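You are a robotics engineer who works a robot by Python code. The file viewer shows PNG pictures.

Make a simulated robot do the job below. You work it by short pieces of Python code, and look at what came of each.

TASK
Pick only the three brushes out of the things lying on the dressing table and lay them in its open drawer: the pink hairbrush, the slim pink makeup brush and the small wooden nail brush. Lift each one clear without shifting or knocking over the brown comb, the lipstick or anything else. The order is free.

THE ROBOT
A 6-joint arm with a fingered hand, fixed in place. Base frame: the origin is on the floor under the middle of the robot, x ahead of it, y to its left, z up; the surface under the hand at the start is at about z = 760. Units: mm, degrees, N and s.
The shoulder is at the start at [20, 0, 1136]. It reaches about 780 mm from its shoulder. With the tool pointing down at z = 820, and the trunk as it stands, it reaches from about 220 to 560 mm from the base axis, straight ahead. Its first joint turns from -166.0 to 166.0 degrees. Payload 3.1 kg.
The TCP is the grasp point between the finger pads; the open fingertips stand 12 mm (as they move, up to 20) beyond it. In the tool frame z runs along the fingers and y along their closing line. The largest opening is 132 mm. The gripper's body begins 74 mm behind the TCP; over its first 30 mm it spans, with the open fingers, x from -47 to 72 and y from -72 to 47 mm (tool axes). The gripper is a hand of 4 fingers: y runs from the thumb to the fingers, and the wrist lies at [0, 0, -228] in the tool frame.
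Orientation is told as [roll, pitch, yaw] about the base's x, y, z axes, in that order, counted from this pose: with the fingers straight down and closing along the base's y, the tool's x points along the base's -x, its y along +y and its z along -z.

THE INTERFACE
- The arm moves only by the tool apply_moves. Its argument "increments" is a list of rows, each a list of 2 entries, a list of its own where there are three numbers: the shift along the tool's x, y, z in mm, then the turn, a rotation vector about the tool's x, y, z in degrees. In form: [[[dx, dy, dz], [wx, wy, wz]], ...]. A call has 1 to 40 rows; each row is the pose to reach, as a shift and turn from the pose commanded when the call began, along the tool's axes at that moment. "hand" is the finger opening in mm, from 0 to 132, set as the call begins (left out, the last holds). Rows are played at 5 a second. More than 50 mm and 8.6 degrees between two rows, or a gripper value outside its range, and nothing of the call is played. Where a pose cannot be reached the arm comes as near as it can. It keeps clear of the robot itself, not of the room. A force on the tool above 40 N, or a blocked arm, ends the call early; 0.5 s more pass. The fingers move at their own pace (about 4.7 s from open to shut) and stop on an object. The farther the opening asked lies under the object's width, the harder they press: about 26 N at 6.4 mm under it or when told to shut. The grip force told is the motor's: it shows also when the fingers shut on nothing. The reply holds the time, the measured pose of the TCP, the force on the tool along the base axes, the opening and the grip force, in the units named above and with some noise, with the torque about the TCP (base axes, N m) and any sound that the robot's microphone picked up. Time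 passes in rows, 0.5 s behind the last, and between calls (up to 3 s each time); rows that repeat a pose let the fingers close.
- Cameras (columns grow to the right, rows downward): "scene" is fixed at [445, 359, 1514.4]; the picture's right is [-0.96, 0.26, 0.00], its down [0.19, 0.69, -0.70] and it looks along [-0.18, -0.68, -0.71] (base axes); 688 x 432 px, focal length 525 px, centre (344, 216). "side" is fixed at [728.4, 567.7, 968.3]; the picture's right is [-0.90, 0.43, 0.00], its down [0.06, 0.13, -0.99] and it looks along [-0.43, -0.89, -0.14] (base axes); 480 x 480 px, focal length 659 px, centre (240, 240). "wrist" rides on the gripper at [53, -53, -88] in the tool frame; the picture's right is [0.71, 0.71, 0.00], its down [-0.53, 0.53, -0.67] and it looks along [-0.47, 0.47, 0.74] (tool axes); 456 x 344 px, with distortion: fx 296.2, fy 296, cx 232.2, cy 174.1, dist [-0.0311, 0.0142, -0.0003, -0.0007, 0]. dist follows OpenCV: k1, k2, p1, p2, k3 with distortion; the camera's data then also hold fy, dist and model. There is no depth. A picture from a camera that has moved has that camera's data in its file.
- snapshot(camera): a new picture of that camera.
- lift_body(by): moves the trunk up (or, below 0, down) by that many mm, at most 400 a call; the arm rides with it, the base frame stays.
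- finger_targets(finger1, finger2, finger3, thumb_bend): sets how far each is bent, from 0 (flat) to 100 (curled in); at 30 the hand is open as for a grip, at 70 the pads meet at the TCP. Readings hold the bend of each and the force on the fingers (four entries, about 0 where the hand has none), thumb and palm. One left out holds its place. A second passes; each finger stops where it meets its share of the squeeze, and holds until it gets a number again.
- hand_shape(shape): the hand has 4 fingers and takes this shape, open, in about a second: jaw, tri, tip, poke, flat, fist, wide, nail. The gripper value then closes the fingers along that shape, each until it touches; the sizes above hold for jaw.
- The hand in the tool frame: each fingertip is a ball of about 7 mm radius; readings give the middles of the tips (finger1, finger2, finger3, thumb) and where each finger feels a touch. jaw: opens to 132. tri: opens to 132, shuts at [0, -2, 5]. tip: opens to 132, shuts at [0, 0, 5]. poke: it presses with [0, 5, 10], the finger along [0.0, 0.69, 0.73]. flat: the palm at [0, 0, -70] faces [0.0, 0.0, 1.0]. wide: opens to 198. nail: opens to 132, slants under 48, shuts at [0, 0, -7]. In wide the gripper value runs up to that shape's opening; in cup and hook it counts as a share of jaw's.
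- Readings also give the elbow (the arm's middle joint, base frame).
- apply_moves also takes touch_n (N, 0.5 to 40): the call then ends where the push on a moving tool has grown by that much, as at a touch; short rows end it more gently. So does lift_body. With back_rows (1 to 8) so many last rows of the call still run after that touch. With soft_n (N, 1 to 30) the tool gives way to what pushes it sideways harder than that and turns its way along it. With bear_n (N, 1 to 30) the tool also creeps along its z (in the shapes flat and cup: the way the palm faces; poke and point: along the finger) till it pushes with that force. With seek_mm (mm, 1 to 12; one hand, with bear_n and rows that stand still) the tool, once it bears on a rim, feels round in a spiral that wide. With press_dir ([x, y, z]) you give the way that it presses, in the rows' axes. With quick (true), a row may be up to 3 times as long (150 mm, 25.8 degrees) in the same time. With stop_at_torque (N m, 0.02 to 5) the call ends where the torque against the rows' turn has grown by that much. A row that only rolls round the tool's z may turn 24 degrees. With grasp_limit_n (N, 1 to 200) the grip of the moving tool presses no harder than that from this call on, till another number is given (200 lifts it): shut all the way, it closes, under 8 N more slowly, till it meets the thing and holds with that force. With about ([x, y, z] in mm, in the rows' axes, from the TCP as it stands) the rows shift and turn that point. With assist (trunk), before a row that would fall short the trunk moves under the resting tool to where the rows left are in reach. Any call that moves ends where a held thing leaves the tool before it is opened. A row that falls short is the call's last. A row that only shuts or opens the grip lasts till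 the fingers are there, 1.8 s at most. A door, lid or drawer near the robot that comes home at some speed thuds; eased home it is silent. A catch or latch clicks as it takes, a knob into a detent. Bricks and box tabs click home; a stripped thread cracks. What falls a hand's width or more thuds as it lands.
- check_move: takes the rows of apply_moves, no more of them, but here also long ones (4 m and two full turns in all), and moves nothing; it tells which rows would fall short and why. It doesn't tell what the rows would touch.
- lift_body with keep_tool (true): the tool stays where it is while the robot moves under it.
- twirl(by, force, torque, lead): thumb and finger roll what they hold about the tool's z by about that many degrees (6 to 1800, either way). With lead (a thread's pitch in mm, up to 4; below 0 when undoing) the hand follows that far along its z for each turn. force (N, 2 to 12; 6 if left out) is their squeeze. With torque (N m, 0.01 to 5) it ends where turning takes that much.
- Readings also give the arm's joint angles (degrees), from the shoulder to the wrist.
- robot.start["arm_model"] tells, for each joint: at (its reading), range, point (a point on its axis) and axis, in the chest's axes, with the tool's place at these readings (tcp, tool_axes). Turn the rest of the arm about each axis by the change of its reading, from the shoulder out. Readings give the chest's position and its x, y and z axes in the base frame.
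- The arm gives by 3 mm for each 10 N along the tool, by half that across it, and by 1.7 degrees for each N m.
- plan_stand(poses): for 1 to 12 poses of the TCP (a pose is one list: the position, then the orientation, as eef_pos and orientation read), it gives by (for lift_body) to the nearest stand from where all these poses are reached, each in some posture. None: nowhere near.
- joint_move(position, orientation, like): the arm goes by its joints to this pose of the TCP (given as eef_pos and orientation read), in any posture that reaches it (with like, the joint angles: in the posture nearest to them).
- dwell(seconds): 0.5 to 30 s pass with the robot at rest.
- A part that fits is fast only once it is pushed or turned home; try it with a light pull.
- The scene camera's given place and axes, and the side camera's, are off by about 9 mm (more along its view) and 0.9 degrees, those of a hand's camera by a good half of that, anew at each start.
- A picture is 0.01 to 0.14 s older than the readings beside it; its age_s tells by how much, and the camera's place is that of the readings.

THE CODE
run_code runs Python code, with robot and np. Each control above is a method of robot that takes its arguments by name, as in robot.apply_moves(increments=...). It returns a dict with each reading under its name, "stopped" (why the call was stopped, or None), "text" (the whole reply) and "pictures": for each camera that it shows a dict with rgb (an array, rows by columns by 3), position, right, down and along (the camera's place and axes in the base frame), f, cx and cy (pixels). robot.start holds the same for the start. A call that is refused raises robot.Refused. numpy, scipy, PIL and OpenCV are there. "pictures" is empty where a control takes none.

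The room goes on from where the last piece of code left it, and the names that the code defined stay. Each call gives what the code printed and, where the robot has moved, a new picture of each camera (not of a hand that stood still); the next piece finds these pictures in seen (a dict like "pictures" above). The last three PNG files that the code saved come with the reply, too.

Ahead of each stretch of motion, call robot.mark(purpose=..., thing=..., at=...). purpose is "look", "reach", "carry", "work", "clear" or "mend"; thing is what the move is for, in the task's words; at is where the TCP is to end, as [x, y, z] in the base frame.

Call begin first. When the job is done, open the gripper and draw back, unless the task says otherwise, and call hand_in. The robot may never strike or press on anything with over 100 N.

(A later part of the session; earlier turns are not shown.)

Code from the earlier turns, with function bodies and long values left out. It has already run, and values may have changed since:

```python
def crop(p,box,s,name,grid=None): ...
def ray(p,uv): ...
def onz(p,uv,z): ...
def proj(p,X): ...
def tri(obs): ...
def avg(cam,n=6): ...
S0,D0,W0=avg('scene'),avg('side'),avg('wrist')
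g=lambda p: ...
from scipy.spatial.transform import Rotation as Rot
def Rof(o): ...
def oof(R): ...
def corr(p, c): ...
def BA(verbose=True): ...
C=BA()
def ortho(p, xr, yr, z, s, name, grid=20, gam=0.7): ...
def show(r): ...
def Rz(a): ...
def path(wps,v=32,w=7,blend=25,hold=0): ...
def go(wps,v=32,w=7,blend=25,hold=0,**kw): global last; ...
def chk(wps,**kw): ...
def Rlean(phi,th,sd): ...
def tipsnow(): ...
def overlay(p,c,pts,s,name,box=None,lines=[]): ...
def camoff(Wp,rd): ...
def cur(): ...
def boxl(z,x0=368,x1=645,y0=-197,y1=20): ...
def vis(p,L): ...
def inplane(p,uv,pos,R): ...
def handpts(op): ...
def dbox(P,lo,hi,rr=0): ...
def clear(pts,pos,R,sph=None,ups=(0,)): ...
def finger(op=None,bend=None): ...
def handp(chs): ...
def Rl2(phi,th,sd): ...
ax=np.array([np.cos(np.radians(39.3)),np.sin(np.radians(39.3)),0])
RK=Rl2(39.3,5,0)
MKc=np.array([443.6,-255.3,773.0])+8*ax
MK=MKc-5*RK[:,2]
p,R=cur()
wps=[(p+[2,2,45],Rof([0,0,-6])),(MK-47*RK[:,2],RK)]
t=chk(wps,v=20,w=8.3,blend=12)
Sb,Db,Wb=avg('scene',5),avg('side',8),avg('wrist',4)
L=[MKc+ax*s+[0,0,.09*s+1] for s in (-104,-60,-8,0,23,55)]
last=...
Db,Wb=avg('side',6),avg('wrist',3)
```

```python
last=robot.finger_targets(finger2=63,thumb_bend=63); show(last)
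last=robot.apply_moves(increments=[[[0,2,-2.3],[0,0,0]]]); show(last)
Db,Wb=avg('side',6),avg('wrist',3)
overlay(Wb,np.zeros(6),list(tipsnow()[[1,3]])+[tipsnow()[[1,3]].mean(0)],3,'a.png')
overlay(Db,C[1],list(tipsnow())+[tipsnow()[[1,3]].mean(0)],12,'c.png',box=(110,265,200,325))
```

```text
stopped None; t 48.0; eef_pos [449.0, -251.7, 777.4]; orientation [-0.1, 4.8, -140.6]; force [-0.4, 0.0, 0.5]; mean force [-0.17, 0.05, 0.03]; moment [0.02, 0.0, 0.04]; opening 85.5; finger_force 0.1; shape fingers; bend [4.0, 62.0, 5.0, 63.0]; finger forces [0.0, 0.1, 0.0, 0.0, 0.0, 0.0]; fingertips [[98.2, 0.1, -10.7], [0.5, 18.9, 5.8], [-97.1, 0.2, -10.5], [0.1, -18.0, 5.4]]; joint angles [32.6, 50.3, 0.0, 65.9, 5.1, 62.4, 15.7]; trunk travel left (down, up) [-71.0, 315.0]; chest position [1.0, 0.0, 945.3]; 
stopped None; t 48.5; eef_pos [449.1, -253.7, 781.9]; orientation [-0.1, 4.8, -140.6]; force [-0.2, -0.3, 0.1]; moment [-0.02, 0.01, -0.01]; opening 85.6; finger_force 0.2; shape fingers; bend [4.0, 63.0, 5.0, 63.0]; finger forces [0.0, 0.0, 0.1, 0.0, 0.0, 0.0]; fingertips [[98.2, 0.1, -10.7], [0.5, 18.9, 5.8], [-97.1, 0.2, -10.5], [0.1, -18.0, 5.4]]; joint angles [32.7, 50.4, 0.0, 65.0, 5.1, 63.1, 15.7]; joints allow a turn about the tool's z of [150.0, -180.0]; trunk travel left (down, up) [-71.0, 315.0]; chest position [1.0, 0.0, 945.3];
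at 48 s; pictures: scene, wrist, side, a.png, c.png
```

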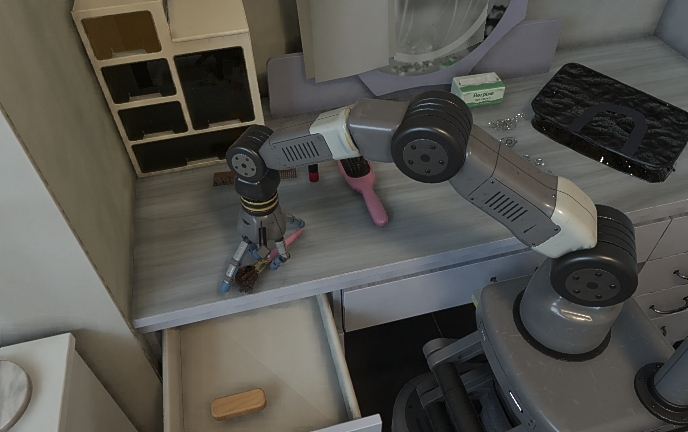

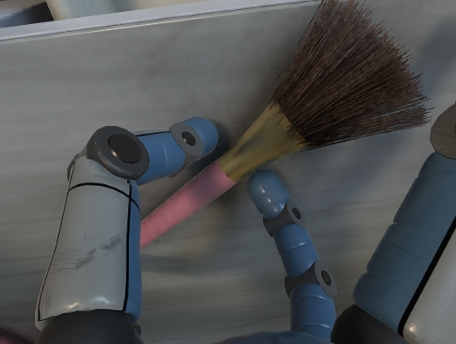

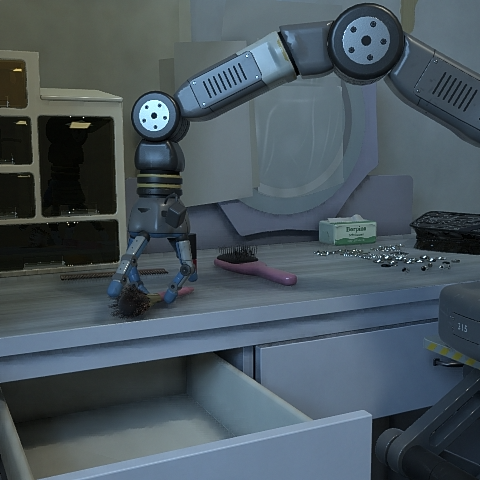

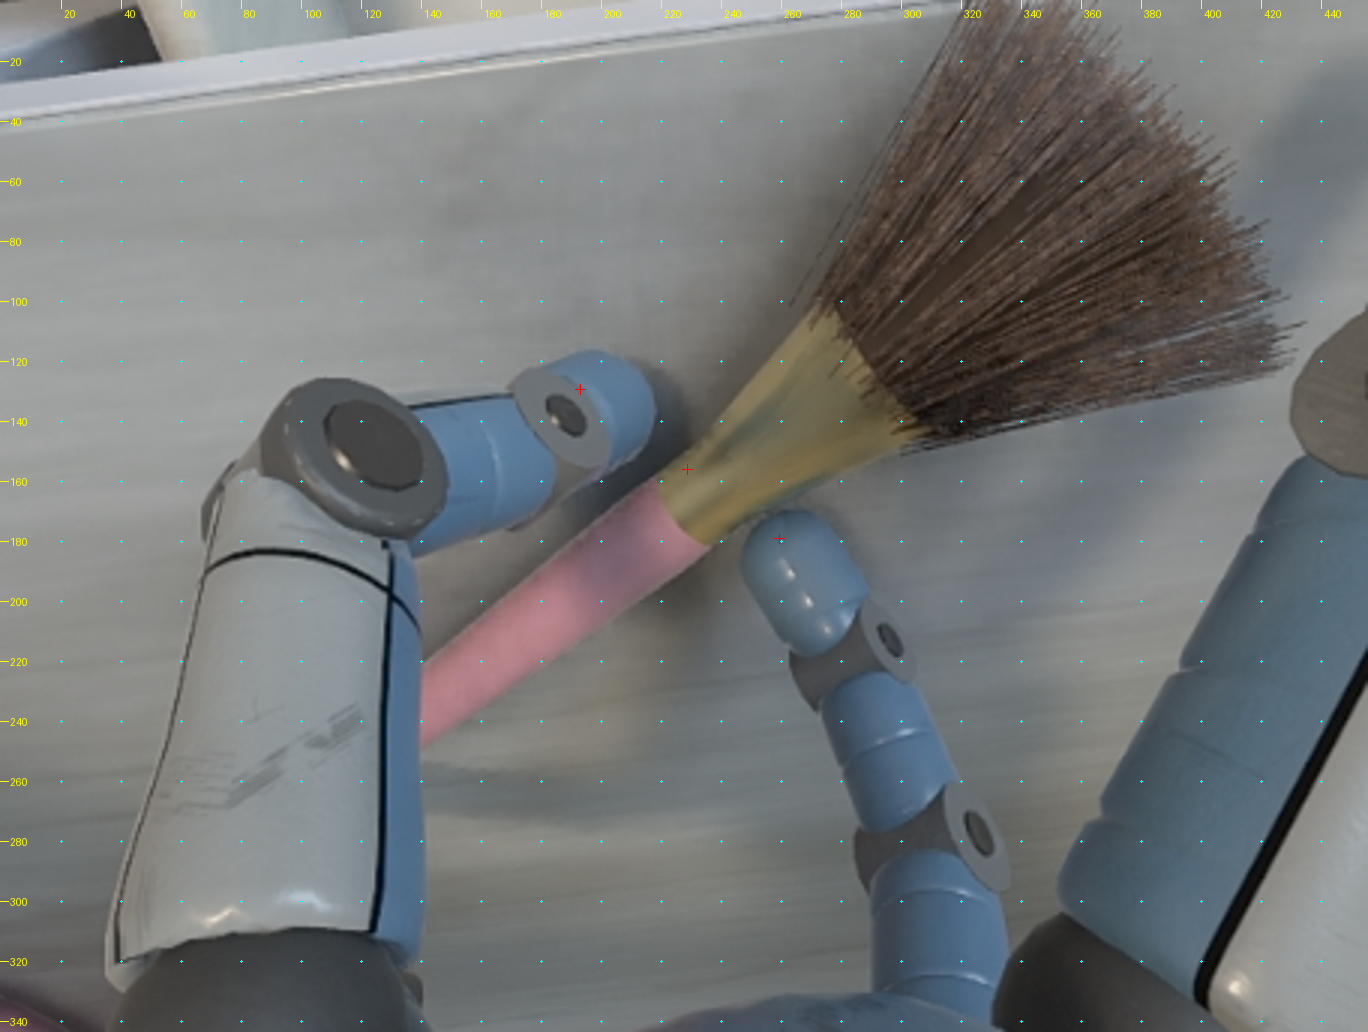

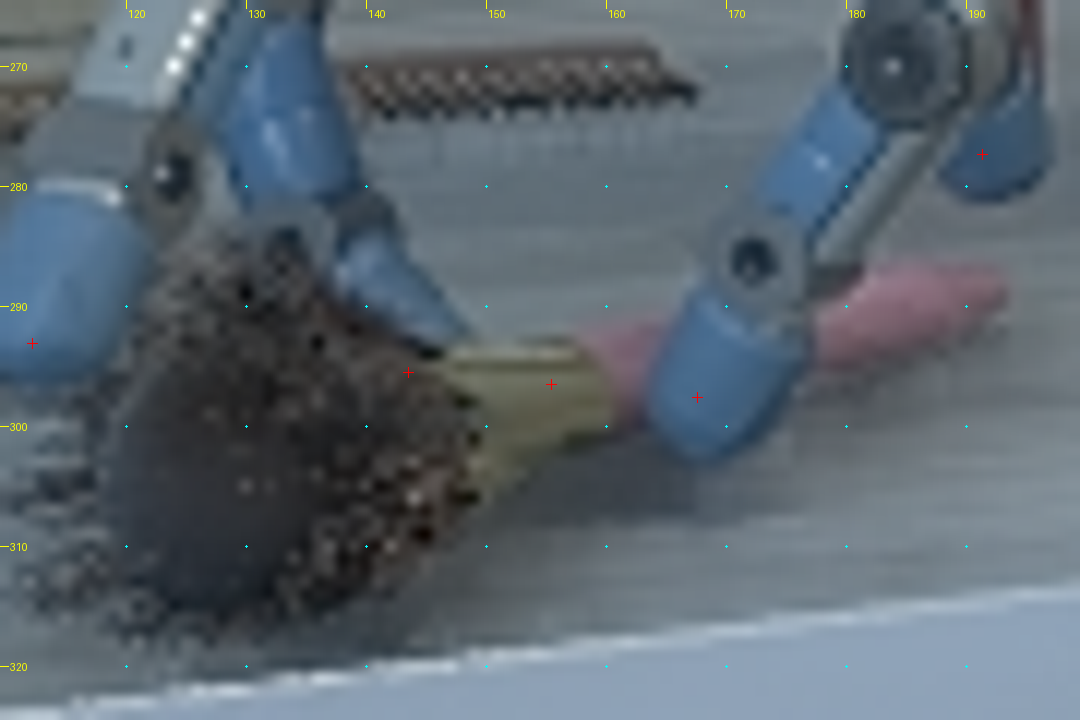

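```python
last=robot.finger_targets(finger2=70,thumb_bend=70); show(last)
if min(last['finger forces'][1],last['finger forces'][4])<4:
    last=robot.dwell(seconds=1); show(last)
Db,Wb=avg('side',6),avg('wrist',3)
overlay(Wb,np.zeros(6),list(tipsnow()[[1,3]])+[tipsnow()[[1,3]].mean(0)],3,'a.png')
overlay(Db,C[1],list(tipsnow())+[tipsnow()[[1,3]].mean(0)],12,'c.png',box=(110,265,200,325))
```

```text
stopped None; t 49.7; eef_pos [449.7, -253.8, 781.1]; orientation [-0.1, 4.8, -140.6]; force [0.1, -0.2, 1.8]; mean force [-0.17, 0.36, 0.45]; moment [-0.01, -0.02, 0.02]; opening 84.8; finger_force 3.2; shape fingers; bend [4.0, 63.0, 5.0, 70.0]; finger forces [0.0, 2.2, 0.0, 0.0, 2.8, 0.0]; fingertips [[98.2, 0.1, -10.7], [-0.2, 16.2, 8.5], [-97.1, 0.2, -10.5], [0.4, -8.9, 6.3]]; touch [None, [0.3, 10.8, 9.6], None, [0.5, -4.4, 8.6]]; joint angles [32.7, 50.4, 0.0, 65.0, 5.1, 63.2, 15.7]; trunk travel left (down, up) [-71.0, 315.0]; chest position [0.4, 0.1, 945.8]; 
stopped None; t 50.7; eef_pos [449.9, -253.3, 780.9]; orientation [-0.1, 4.8, -140.7]; force [-1.0, -1.5, 1.6]; mean force [-0.4, -0.24, 1.5]; moment [-0.01, -0.01, -0.02]; opening 84.0; finger_force 3.4; shape fingers; bend [4.0, 61.0, 5.0, 72.0]; finger forces [0.1, 3.7, 0.0, 0.0, 3.5, 0.1]; fingertips [[98.2, 0.1, -10.7], [-0.1, 18.1, 9.6], [-97.1, 0.2, -10.5], [0.5, -4.6, 3.3]]; touch [None, [1.1, 14.2, 9.6], None, [0.0, 0.2, 6.0]]; joint angles [32.7, 50.5, 0.0, 65.0, 5.1, 63.1, 15.8]; trunk travel left (down, up) [-71.0, 315.0]; chest position [0.6, 0.0, 945.7];
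at 51 s; pictures: scene, wrist, side, a.png, c.png
```

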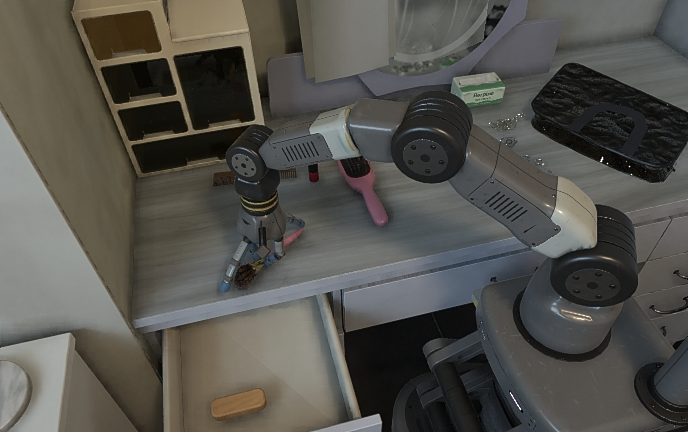

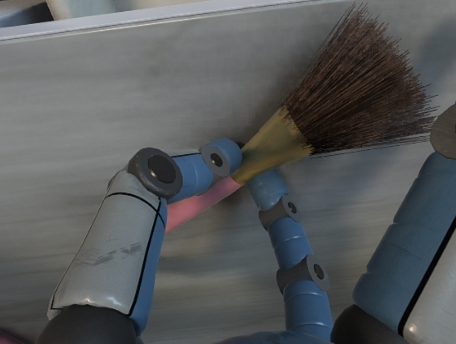

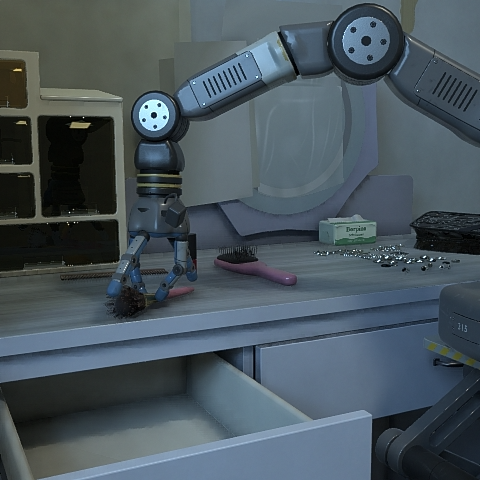

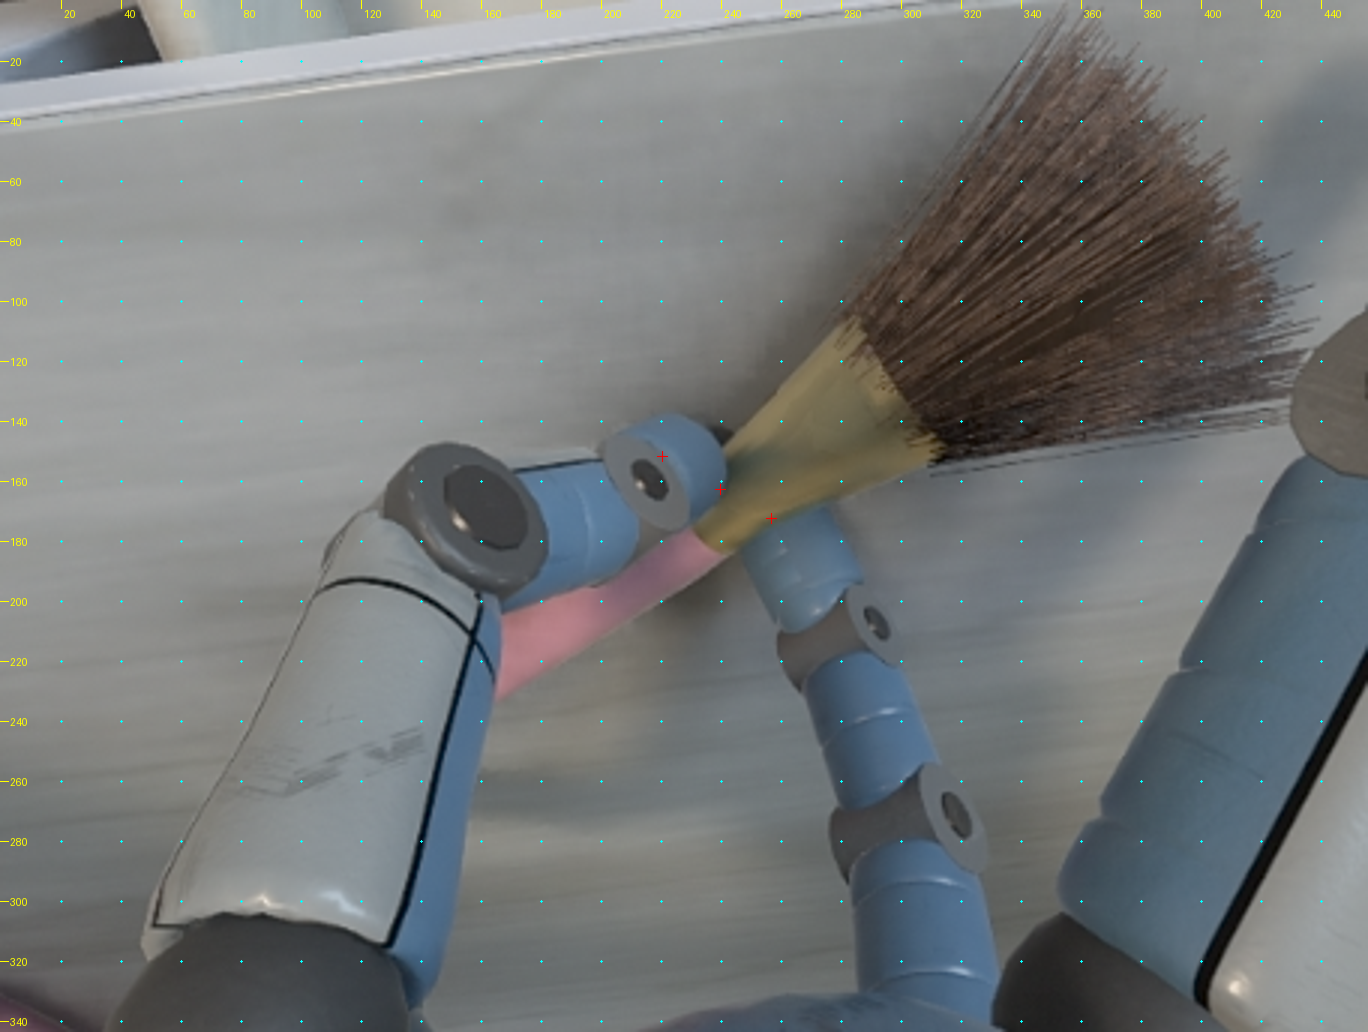

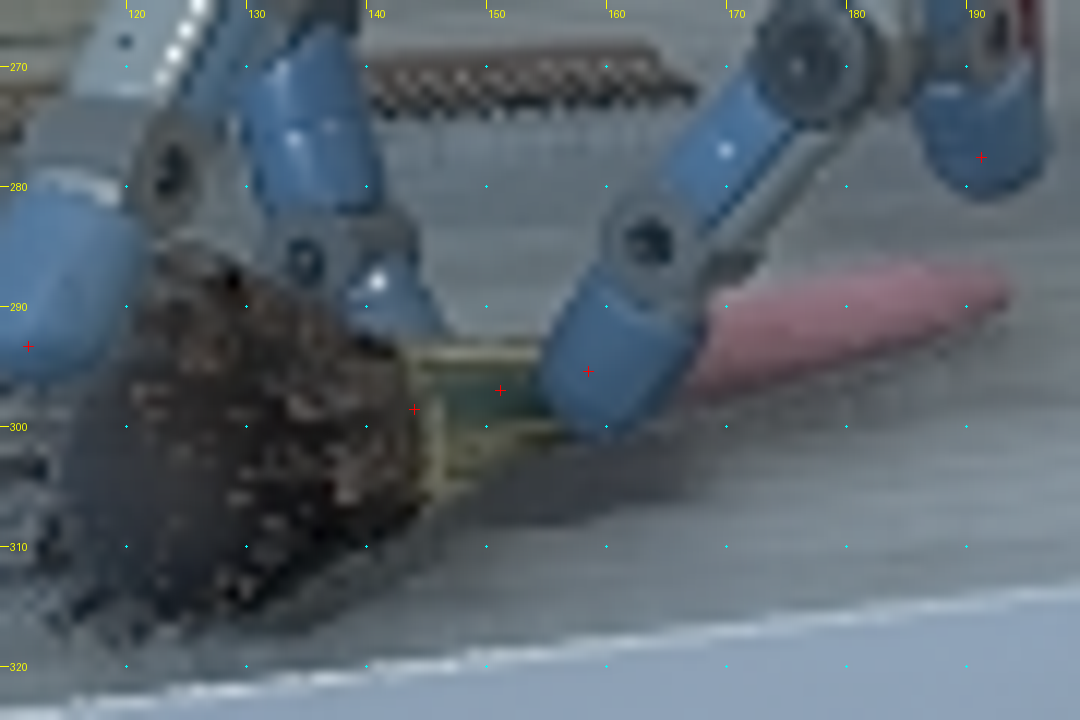

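```python
robot.mark(purpose='carry',thing='slim pink makeup brush',at=[530,-155,606])
p,R=cur()
go([(p+[0,0,14],RK)],v=6)
Db,Wb=avg('side',6),avg('wrist',3)
overlay(Wb,np.zeros(6),list(tipsnow()[[1,3]])+[tipsnow()[[1,3]].mean(0)],3,'a.png')
overlay(Db,C[1],list(tipsnow())+[tipsnow()[[1,3]].mean(0)],12,'c.png',box=(105,255,200,325))
```

```text
stopped None; t 52.0; eef_pos [449.0, -253.0, 794.3]; orientation [-0.1, 4.8, -140.6]; force [-0.2, -0.1, 0.2]; moment [-0.01, 0.01, -0.04]; opening 84.0; finger_force 3.0; shape fingers; bend [4.0, 61.0, 5.0, 72.0]; finger forces [0.0, 3.0, 0.1, 0.1, 3.1, 0.1]; fingertips [[98.2, 0.1, -10.7], [-0.1, 18.1, 9.6], [-97.1, 0.2, -10.5], [0.5, -4.6, 3.3]]; touch [None, [0.7, 14.0, 8.5], None, [0.2, 0.1, 5.8]]; joint angles [32.6, 49.3, 0.0, 64.3, 5.0, 65.0, 16.0]; joints allow a turn about the tool's z of [150.0, -180.0]; trunk travel left (down, up) [-71.0, 315.0]; chest position [0.7, 0.0, 945.7];
at 52 s; pictures: scene, wrist, side, a.png, c.png
```

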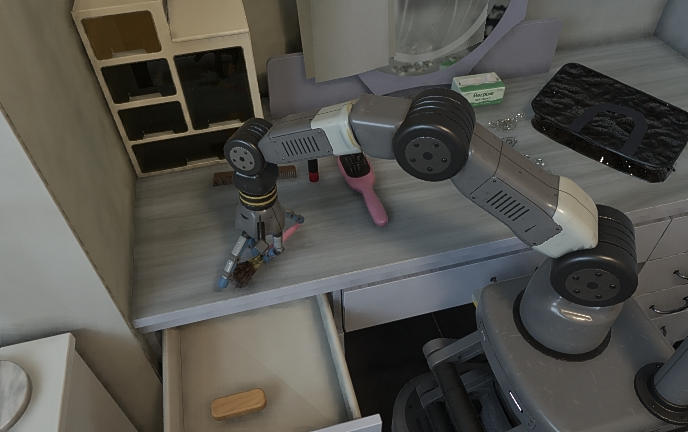

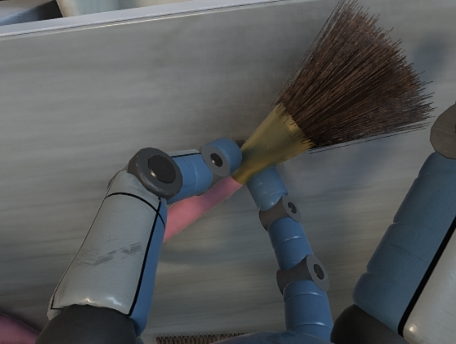

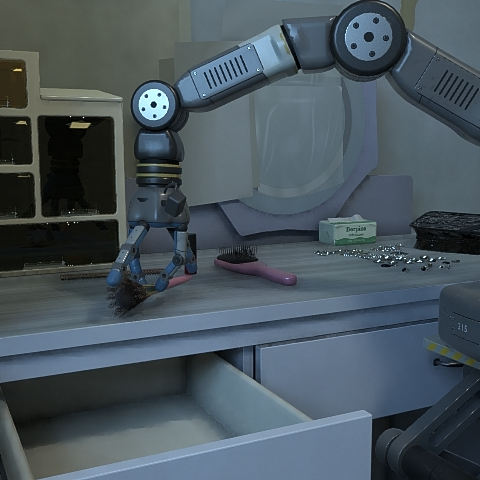

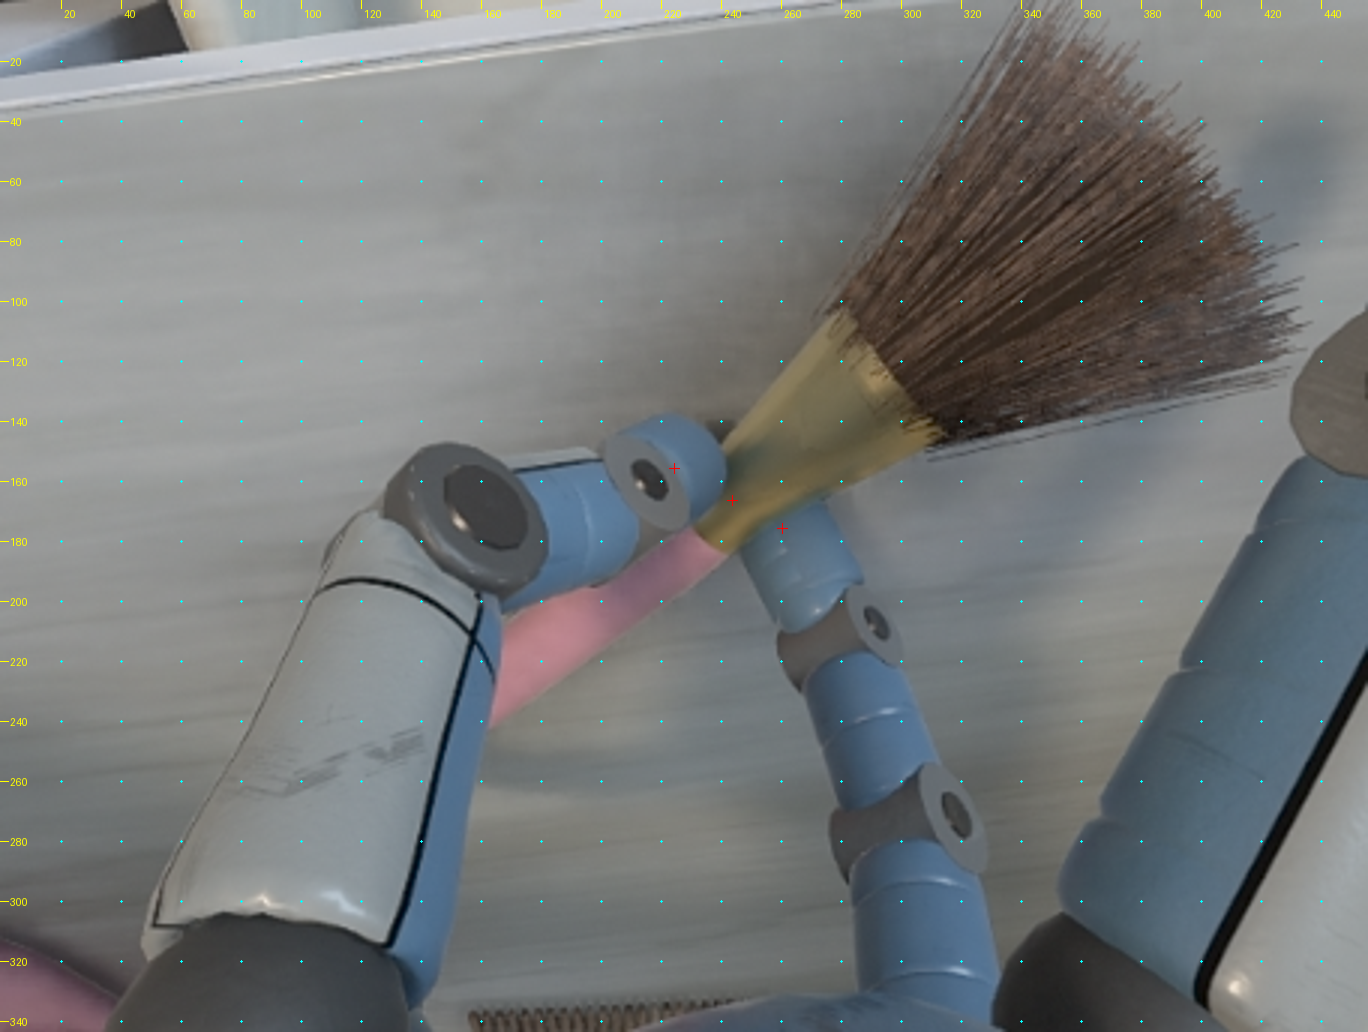

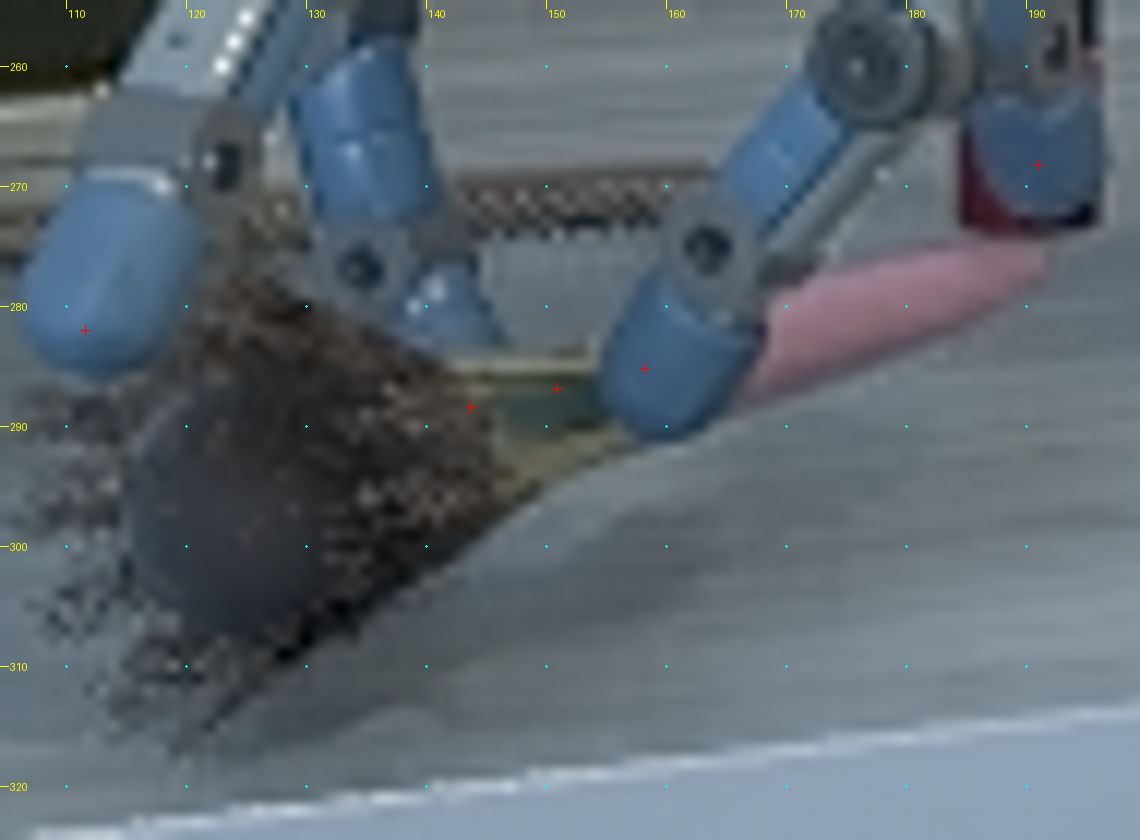

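```python
RK2=Rl2(12,5,-4)
wps=[([462,-228,828],Rl2(36,5,0)),([515,-115,828],Rl2(14,5,-2)),([524,-115,730],RK2),([527,-132,668],RK2),([530,-152,640],RK2)]
hp=handp([finger(bend=0),finger(22),finger(bend=0),finger(0)])
def mkpts(droop): return np.array([[s*np.cos(droop),7,7.5+s*np.sin(droop),rr] for s,rr in [(-100,4),(-80,6),(-50,7),(-20,7),(5,9),(22,11),(38,18),(55,24)]])
def pathclear(wps,pts,sph=None,**kw):
    p0,Rc=cur(); out={}
    for sh,rv in path(wps,**kw):
        c=clear(pts,p0+Rc@sh,Rc@Rot.from_rotvec(rv,degrees=True).as_matrix(),sph)
        for k in c: out[k]=min(out.get(k,1e9),c[k])
    return out
for dr in (.05,.3): print([clear(np.concatenate([hp,mkpts(dr)]),np.array(p_),R_) for p_,R_ in wps])
print(clear(handp([finger(bend=0),finger(40),finger(bend=0),finger(22)]),np.array([530,-152,606]),RK2))
t=chk(wps+[([530,-152,603],RK2)],v=28,blend=18)
if t.startswith('every'):
    go(wps,v=28,blend=18)
Sb,Db,Wb=avg('scene',3),avg('side',3),avg('wrist',3)
overlay(Db,C[1],list(tipsnow()),4,'c.png',box=(0,300,260,480))
```

```text
[{'right': 134.4, 'left': 172.3, 'front': 239.0, 'panel': 238.3, 'table': 38.6, 'nail': 203.7}, {'right': 143.8, 'left': 137.5, 'front': 168.1, 'panel': 161.3, 'table': 72.4, 'nail': 180.0}, {'right': 70.7, 'left': 56.0, 'front': 114.2, 'panel': 113.3, 'table': 31.6, 'nail': 82.7}, {'right': 57.0, 'left': 17.8, 'front': 96.5, 'panel': 91.7, 'table': 13.8, 'nail': 28.6}, {'right': 60.0, 'left': 13.4, 'front': 95.4, 'panel': 98.2, 'table': -2.3, 'nail': 27.3}]
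[{'right': 144.7, 'left': 163.3, 'front': 232.4, 'panel': 233.0, 'table': 24.9, 'nail': 191.9}, {'right': 152.9, 'left': 126.0, 'front': 158.7, 'panel': 153.3, 'table': 76.6, 'nail': 166.4}, {'right': 73.9, 'left': 50.1, 'front': 111.5, 'panel': 113.3, 'table': 31.6, 'nail': 69.3}, {'right': 57.0, 'left': 17.8, 'front': 96.5, 'panel': 91.7, 'table': 13.8, 'nail': 18.6}, {'right': 60.0, 'left': 13.4, 'front': 95.4, 'panel': 98.2, 'table': -2.3, 'nail': 25.9}]
{'right': 60.0, 'left': 13.4, 'front': 83.6, 'panel': 93.6, 'table': 5.9, 'nail': 7.4}
17 every row is in reach
fingertips at the last pose, as now bent (base frame): [[626.0, -131.0, 624.0], [537.0, -171.0, 596.0], [436.0, -172.0, 605.0], [531.0, -147.0, 600.0]]
stopped None; t 55.5; eef_pos [530.0, -152.8, 641.0]; orientation [4.0, 5.3, -167.7]; force [-0.5, 0.3, -0.7]; moment [0.04, -0.02, 0.04]; opening 84.1; finger_force 3.2; shape fingers; bend [3.0, 61.0, 5.0, 72.0]; finger forces [0.0, 3.1, 0.1, 0.0, 2.9, 0.0]; fingertips [[98.2, 0.1, -10.7], [-0.1, 18.1, 9.6], [-97.1, 0.2, -10.5], [0.5, -4.6, 3.3]]; touch [None, [0.6, 13.8, 9.4], None, [-0.3, 0.1, 5.3]]; joint angles [16.2, 70.2, 0.0, 57.4, -1.4, 45.7, 62.6]; joints allow a turn about the tool's z of [110.0, -230.0]; trunk travel left (down, up) [-71.0, 315.0]; chest position [0.8, 0.3, 945.3];
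at 55 s; pictures: scene, wrist, side, c.png
```

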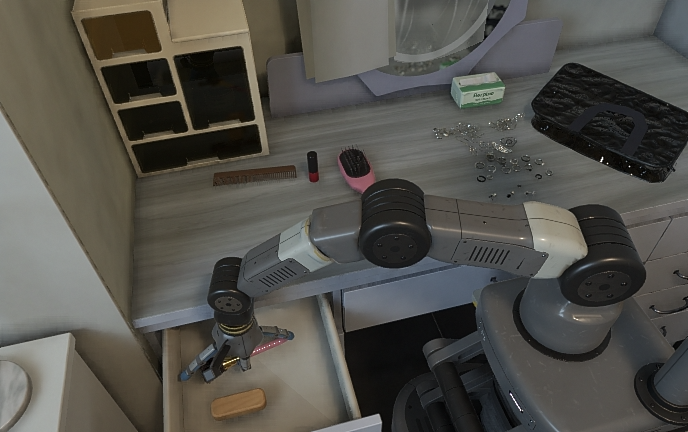

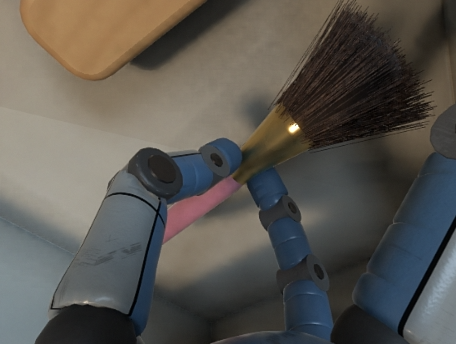

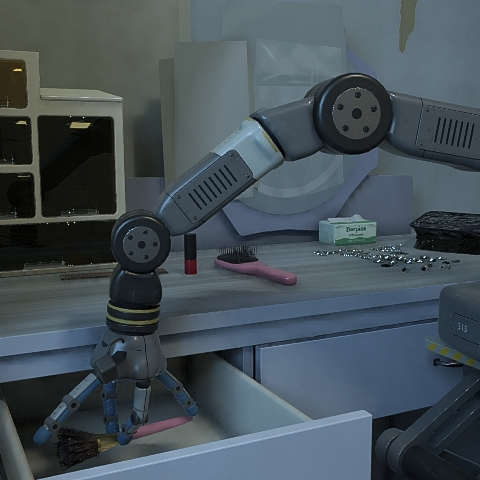

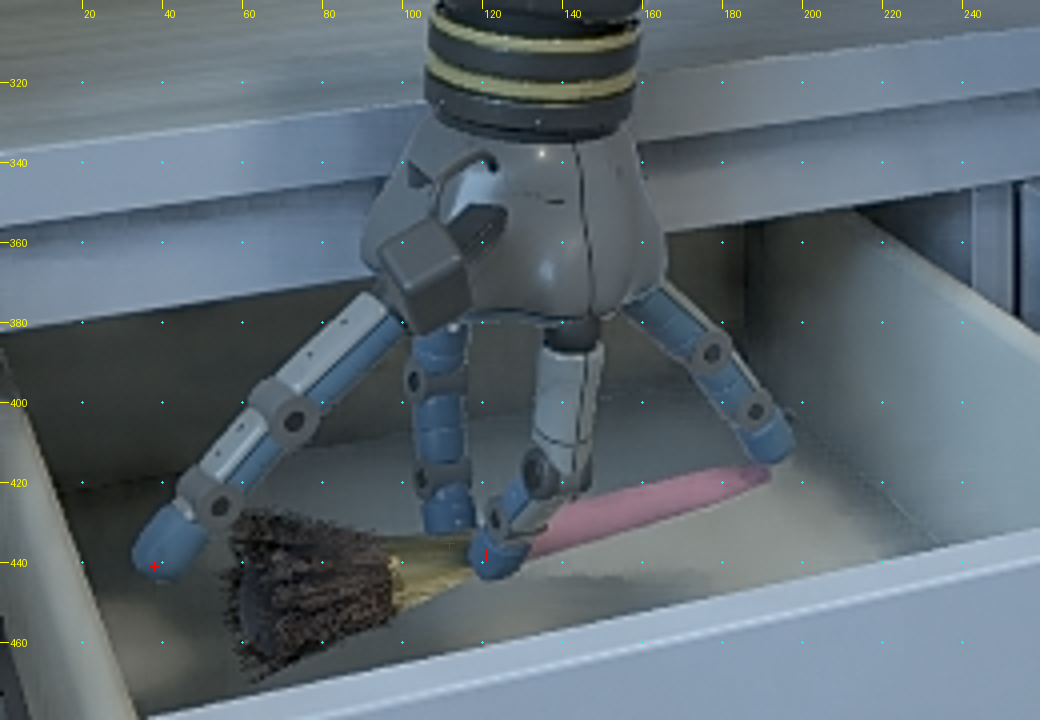

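```python
go([([530,-152,605.5],RK2)],v=5,touch_n=2)
if last['eef_pos'][2]<612:
    robot.mark(purpose='clear',thing='slim pink makeup brush',at=[505,-110,800])
    last=robot.finger_targets(finger2=57,thumb_bend=62); show(last)
```

```text
stopped None; t 57.9; eef_pos [529.5, -151.3, 605.4]; orientation [4.0, 4.9, -167.8]; force [0.6, -0.3, -0.2]; moment [-0.02, -0.01, -0.02]; opening 84.1; finger_force 3.0; shape fingers; bend [3.0, 61.0, 5.0, 72.0]; finger forces [0.0, 3.1, 0.0, 0.1, 3.0, 0.1]; fingertips [[98.2, 0.1, -10.7], [-0.1, 18.1, 9.6], [-97.1, 0.2, -10.5], [0.5, -4.6, 3.3]]; touch [None, [0.4, 13.4, 8.8], None, [-0.4, 0.3, 6.2]]; joint angles [16.1, 76.3, 0.0, 52.8, -1.6, 44.7, 62.8]; joints allow a turn about the tool's z of [110.0, -230.0]; trunk travel left (down, up) [-71.0, 315.0]; chest position [0.8, 0.4, 945.3]; 
stopped None; t 59.2; eef_pos [529.4, -151.3, 605.5]; orientation [4.0, 4.9, -167.8]; force [0.6, 1.1, -0.3]; mean force [-0.3, 0.19, 0.02]; moment [-0.02, -0.02, 0.02]; opening 85.4; finger_force 0.1; shape fingers; bend [3.0, 56.0, 5.0, 63.0]; finger forces [0.0, 0.0, 0.1, 0.1, 0.0, 0.1]; fingertips [[98.2, 0.1, -10.7], [0.5, 26.0, 10.1], [-97.1, 0.2, -10.5], [0.5, -16.7, 5.0]]; joint angles [16.1, 76.3, 0.0, 52.8, -1.6, 44.7, 62.8]; trunk travel left (down, up) [-71.0, 315.0]; chest position [0.8, 0.4, 945.3];
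at 59 s; pictures: scene, wrist, side
```

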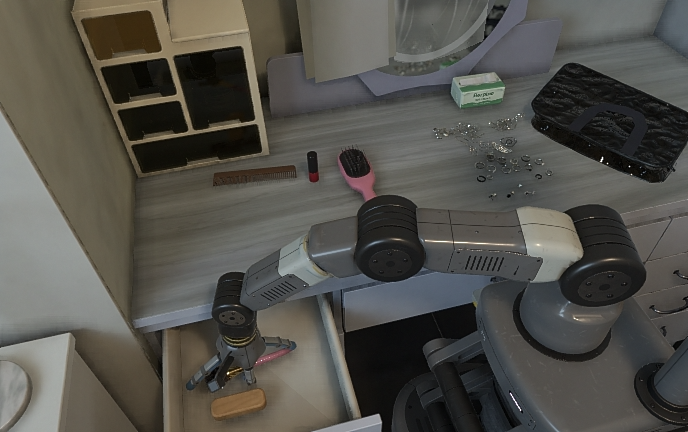

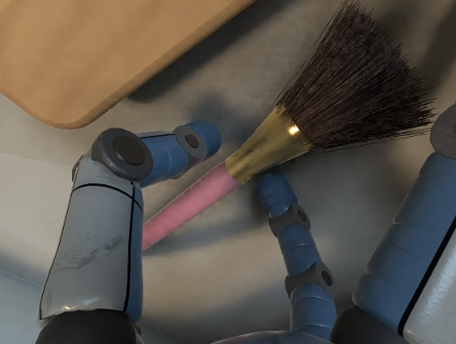

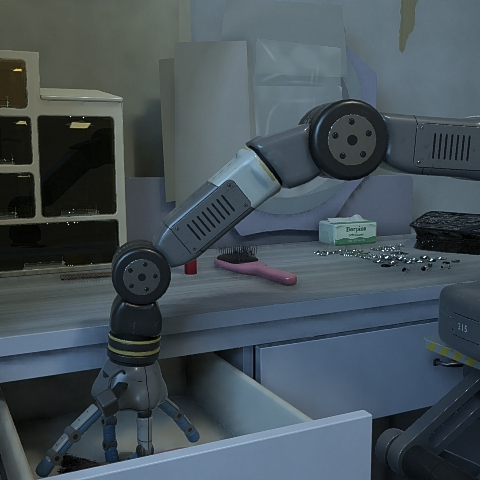

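```python
wps=[([528,-147,630],RK2),([526,-122,652],RK2),([520,-112,730],RK2),([485,-118,825],Rof([0,0,-162]))]
print(pathclear(wps,handp([finger(bend=0),finger(40),finger(bend=0),finger(22)]),v=24,blend=8))
go(wps,v=24,blend=8)
Sc,Dc,Wc=avg('scene',4),avg('side',4),avg('wrist',3)
ortho(corr(Sc,C[0]),(340,680),(-260,0),600,3,'a.png')
ortho(corr(S0,C[0]),(170,300),(-540,-265),770,4,'b.png',grid=10)
crop(g(D0),(205,235,305,295),12,'c.png',5)
```

```text
{'right': 54.3, 'left': 14.2, 'front': 79.6, 'panel': 78.9, 'table': 5.1, 'nail': 10.4}
stopped None; t 62.1; eef_pos [483.8, -117.3, 825.6]; orientation [0.0, -0.1, -162.0]; force [0.0, 0.6, 0.5]; moment [0.02, 0.0, -0.02]; opening 85.9; finger_force 0.0; shape fingers; bend [3.0, 56.0, 5.0, 62.0]; finger forces [0.0, 0.0, 0.1, 0.0, 0.0, 0.1]; fingertips [[98.2, 0.1, -10.7], [-0.2, 29.8, 5.2], [-97.1, 0.2, -10.5], [0.1, -20.3, 4.9]]; joint angles [14.3, 43.6, 0.0, 67.7, 0.0, 68.7, 57.7]; joints allow a turn about the tool's z of [110.0, -230.0]; trunk travel left (down, up) [-71.0, 315.0]; chest position [0.6, 0.5, 945.3];
at 62 s; pictures: scene, wrist, side, a.png, b.png, c.png
```

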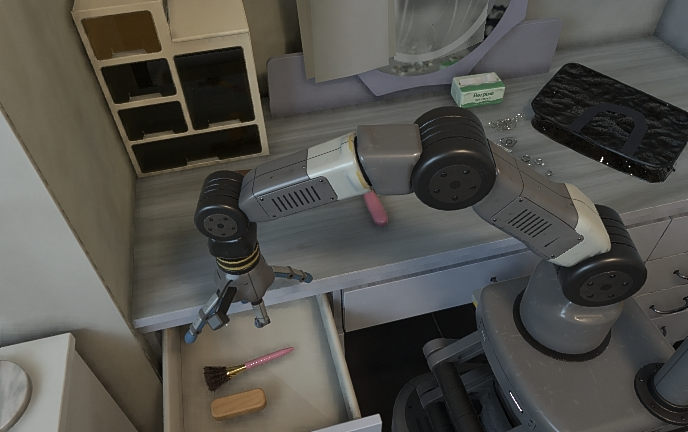

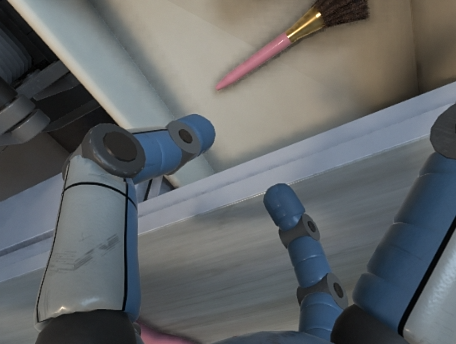

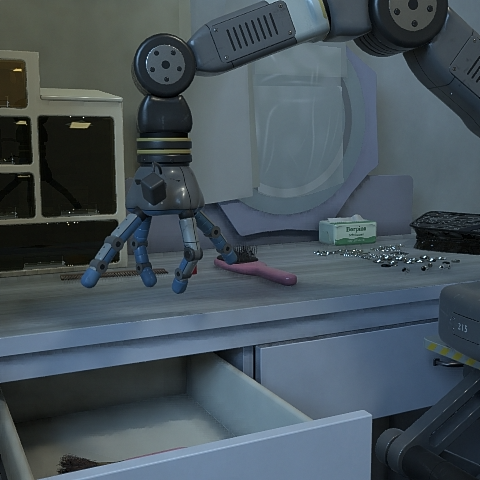

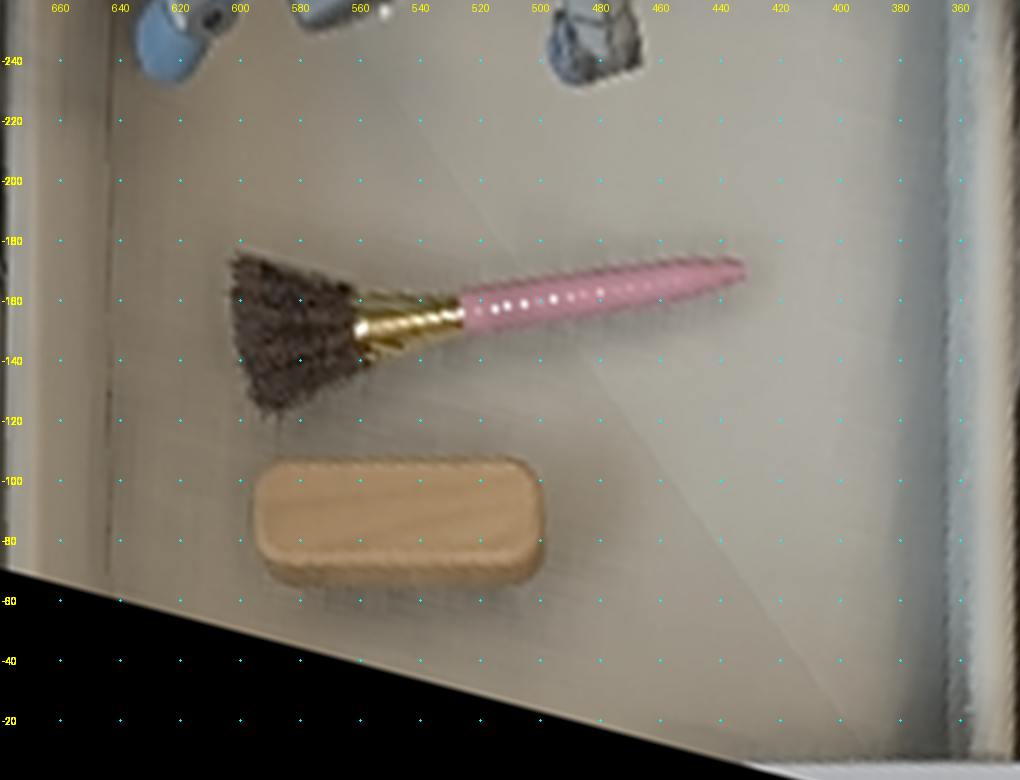

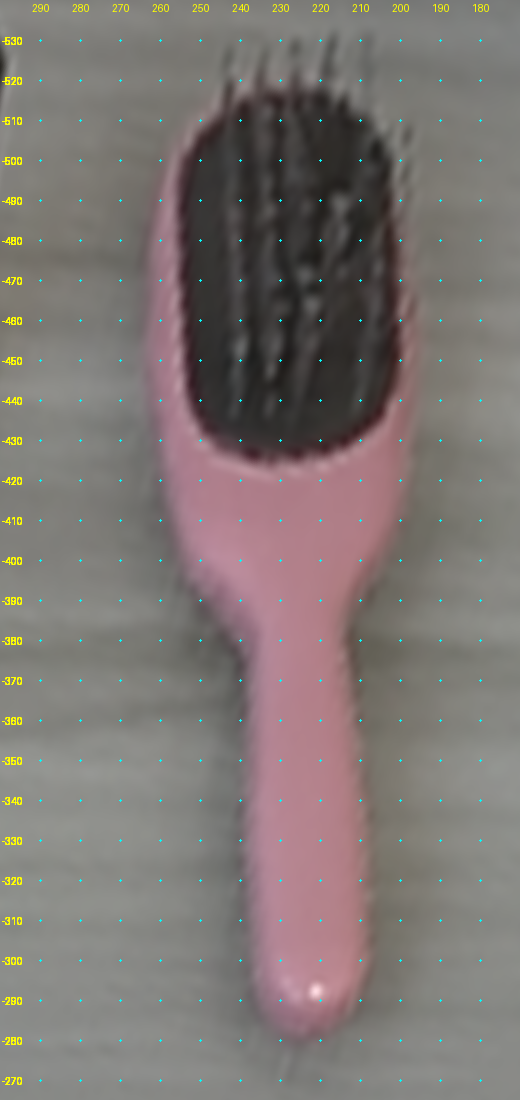

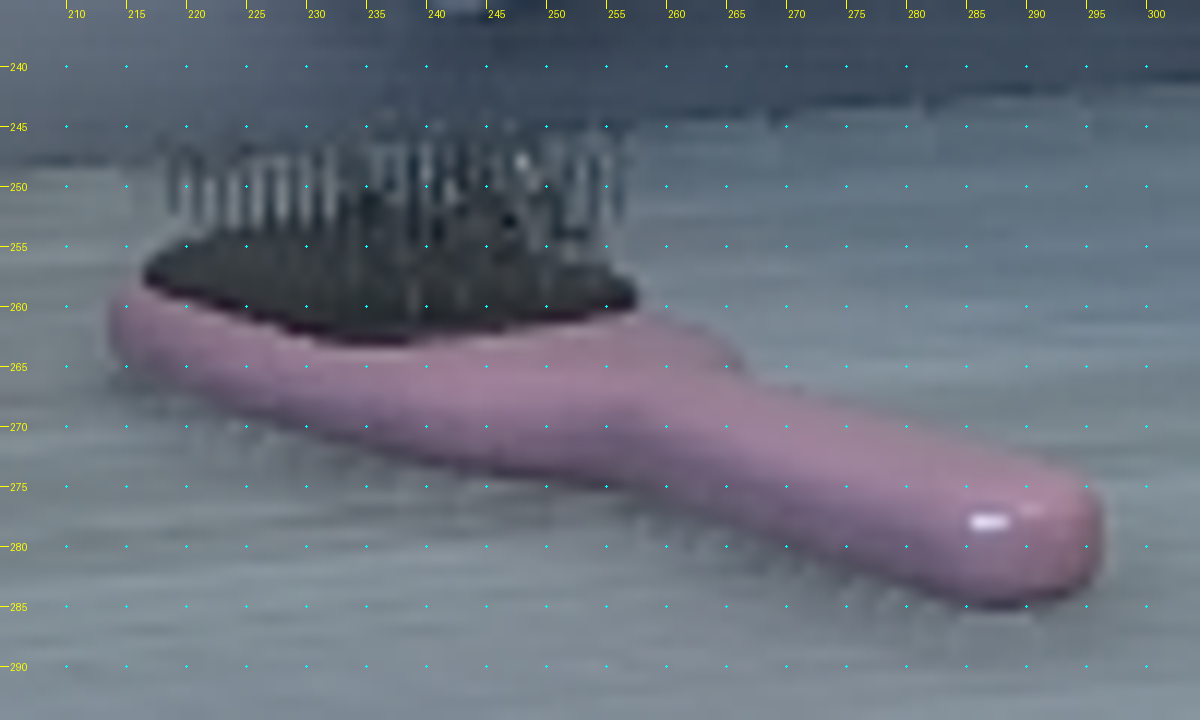

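```python
mks=np.array([list(np.array([432,-175,590])+(np.array([580,-149,603])-np.array([432,-175,590]))*f)+[rr] for f,rr in [(0.02,4),(.1,6),(.2,7),(.3,7),(.4,7),(.5,7),(.6,7),(.7,8),(.83,11),(1,25)]])
hbo=[(-146,3,9),(-130,6,9),(-110,6,9),(-90,5,9),(-70,3,9),(-55,8,9),(-38,16,9),(-20,22,9),(10,24,9),(40,23,9),(56,17,9),(65,6,9)]
def finger2(op):
    rt=op/2+7; return [(rt,5,7.5),(rt+5,-12,8),(57,-39,10),(33,-73,11)]
for off in (-45,45,-135):  # yaw = head direction + off
    hb_b=np.array([[s,j*w,-5] for s,w,rr in hbo for j in(-1,1)])
    hbp=np.hstack([hb_b@Rof([0,0,off]),np.full((len(hb_b),1),9)])
    allp=np.concatenate([handp([finger2(108)]*4),hbp]); 
    for ds in (range(185,256,5),range(100,181,5)):
        best=[]
        for d in ds:
            for x in range(420,480,4):
                for y in range(-130,-34,4):
                    c=clear(allp,np.array([x,y,599.]),Rof([0,0,d+off]),sph=mks,ups=(0,60,120))
                    best.append((min(c.values()),d,x,y,c))
        best.sort(key=lambda b:-b[0]); print('hb',off,*best[:2],sep='\n  ')
```

```text
hb
  -45
  (0.7, 185, 440, -54, {'right': 0.7, 'left': 51.3, 'front': 15.4, 'panel': 27.4, 'table': 84.4, 'nail': 1.0, 'sph': 53.9})
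  (0.5, 205, 436, -82, {'right': 0.6, 'left': 67.4, 'front': 28.6, 'panel': 40.6, 'table': 45.0, 'nail': 0.5, 'sph': 28.7})
hb
  -45
  (1.0, 180, 440, -46, {'right': 1.0, 'left': 51.0, 'front': 11.3, 'panel': 23.3, 'table': 96.3, 'nail': 3.0, 'sph': 58.4})
  (1.0, 180, 440, -42, {'right': 1.0, 'left': 51.0, 'front': 7.3, 'panel': 19.3, 'table': 100.3, 'nail': 3.3, 'sph': 62.2})
hb
  45
  (0.5, 205, 436, -82, {'right': 0.6, 'left': 67.4, 'front': 13.7, 'panel': 22.9, 'table': 45.0, 'nail': 0.5, 'sph': 28.7})
  (0.3, 220, 440, -102, {'right': 1.3, 'left': 83.2, 'front': 16.9, 'panel': 28.9, 'table': 21.3, 'nail': 0.3, 'sph': 0.8})
hb
  45
  (-3.1, 175, 440, -102, {'right': 0.7, 'left': 51.3, 'front': 25.7, 'panel': 35.7, 'table': 36.4, 'nail': -3.1, 'sph': -1.1})
  (-3.3, 175, 436, -102, {'right': -3.3, 'left': 55.3, 'front': 25.7, 'panel': 35.7, 'table': 36.4, 'nail': -3.1, 'sph': -1.4})
hb
  -135
  (0.7, 185, 440, -54, {'right': 0.7, 'left': 51.3, 'front': 15.4, 'panel': 27.4, 'table': 44.7, 'nail': 1.0, 'sph': 53.9})
  (0.5, 205, 436, -82, {'right': 0.6, 'left': 67.4, 'front': 28.6, 'panel': 40.6, 'table': 23.9, 'nail': 0.5, 'sph': 28.7})
hb
  -135
  (1.0, 180, 440, -46, {'right': 1.0, 'left': 51.0, 'front': 11.3, 'panel': 23.3, 'table': 52.4, 'nail': 3.0, 'sph': 58.4})
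  (1.0, 180, 440, -42, {'right': 1.0, 'left': 51.0, 'front': 7.3, 'panel': 19.3, 'table': 56.4, 'nail': 3.3, 'sph': 62.2})
at 62 s; pictures: none, as the robot has not moved
```

```python
RH=Rof([0,0,-132.6]); HB=np.array([229.,-449,773.7])
wps=[([340,-290,875],Rof([0,0,-146])),([238,-425,868],RH),([229,-449,835],RH)]
t=chk(wps+[(HB,RH)],v=28)
if t.startswith('every'):
    robot.mark(purpose='reach',thing='pink hairbrush',at=HB.tolist())
    go(wps,v=28,hand=114)
Sd,Dd,Wd=avg('scene',4),avg('side',6),avg('wrist',4)
ortho(Wd,(170,300),(-540,-380),769,6,'a.png',grid=10)
overlay(Dd,C[1],list(tipsnow()),8,'c.png',box=(175,185,305,295))
print(cur()[0],Wd['position']-cur()[1]@np.array([53,-53,-88]))
```

```text
20 every row is in reach
fingertips at the last pose, as now bent (base frame): [[295.0, -377.0, 784.0], [251.0, -469.0, 767.0], [163.0, -520.0, 782.0], [214.0, -435.0, 767.0]]
stopped None; t 66.1; eef_pos [228.2, -448.5, 833.8]; orientation [0.2, 0.3, -132.5]; force [0.2, -0.6, -0.4]; moment [0.01, 0.0, 0.01]; opening 112.2; finger_force 0.0; shape jaw; bend [35.0, 36.0, 35.0, 37.0]; finger forces [0.1, 0.1, 0.1, 0.0, 0.0, 0.1]; fingertips [[64.2, 0.1, 5.0], [-0.3, 63.8, 6.2], [-63.9, -0.3, 4.6], [0.2, -63.4, 5.2]]; joint angles [65.4, 47.2, 0.0, 59.4, 0.3, 73.3, -22.8]; joints allow a turn about the tool's z of [190.0, -150.0]; trunk travel left (down, up) [-71.0, 315.0]; chest position [0.6, -0.3, 944.4]; 
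[ 228.15 -448.51  833.5 ] [ 228.21 -448.75  834.91]
at 66 s; pictures: scene, wrist, side, a.png, c.png
```

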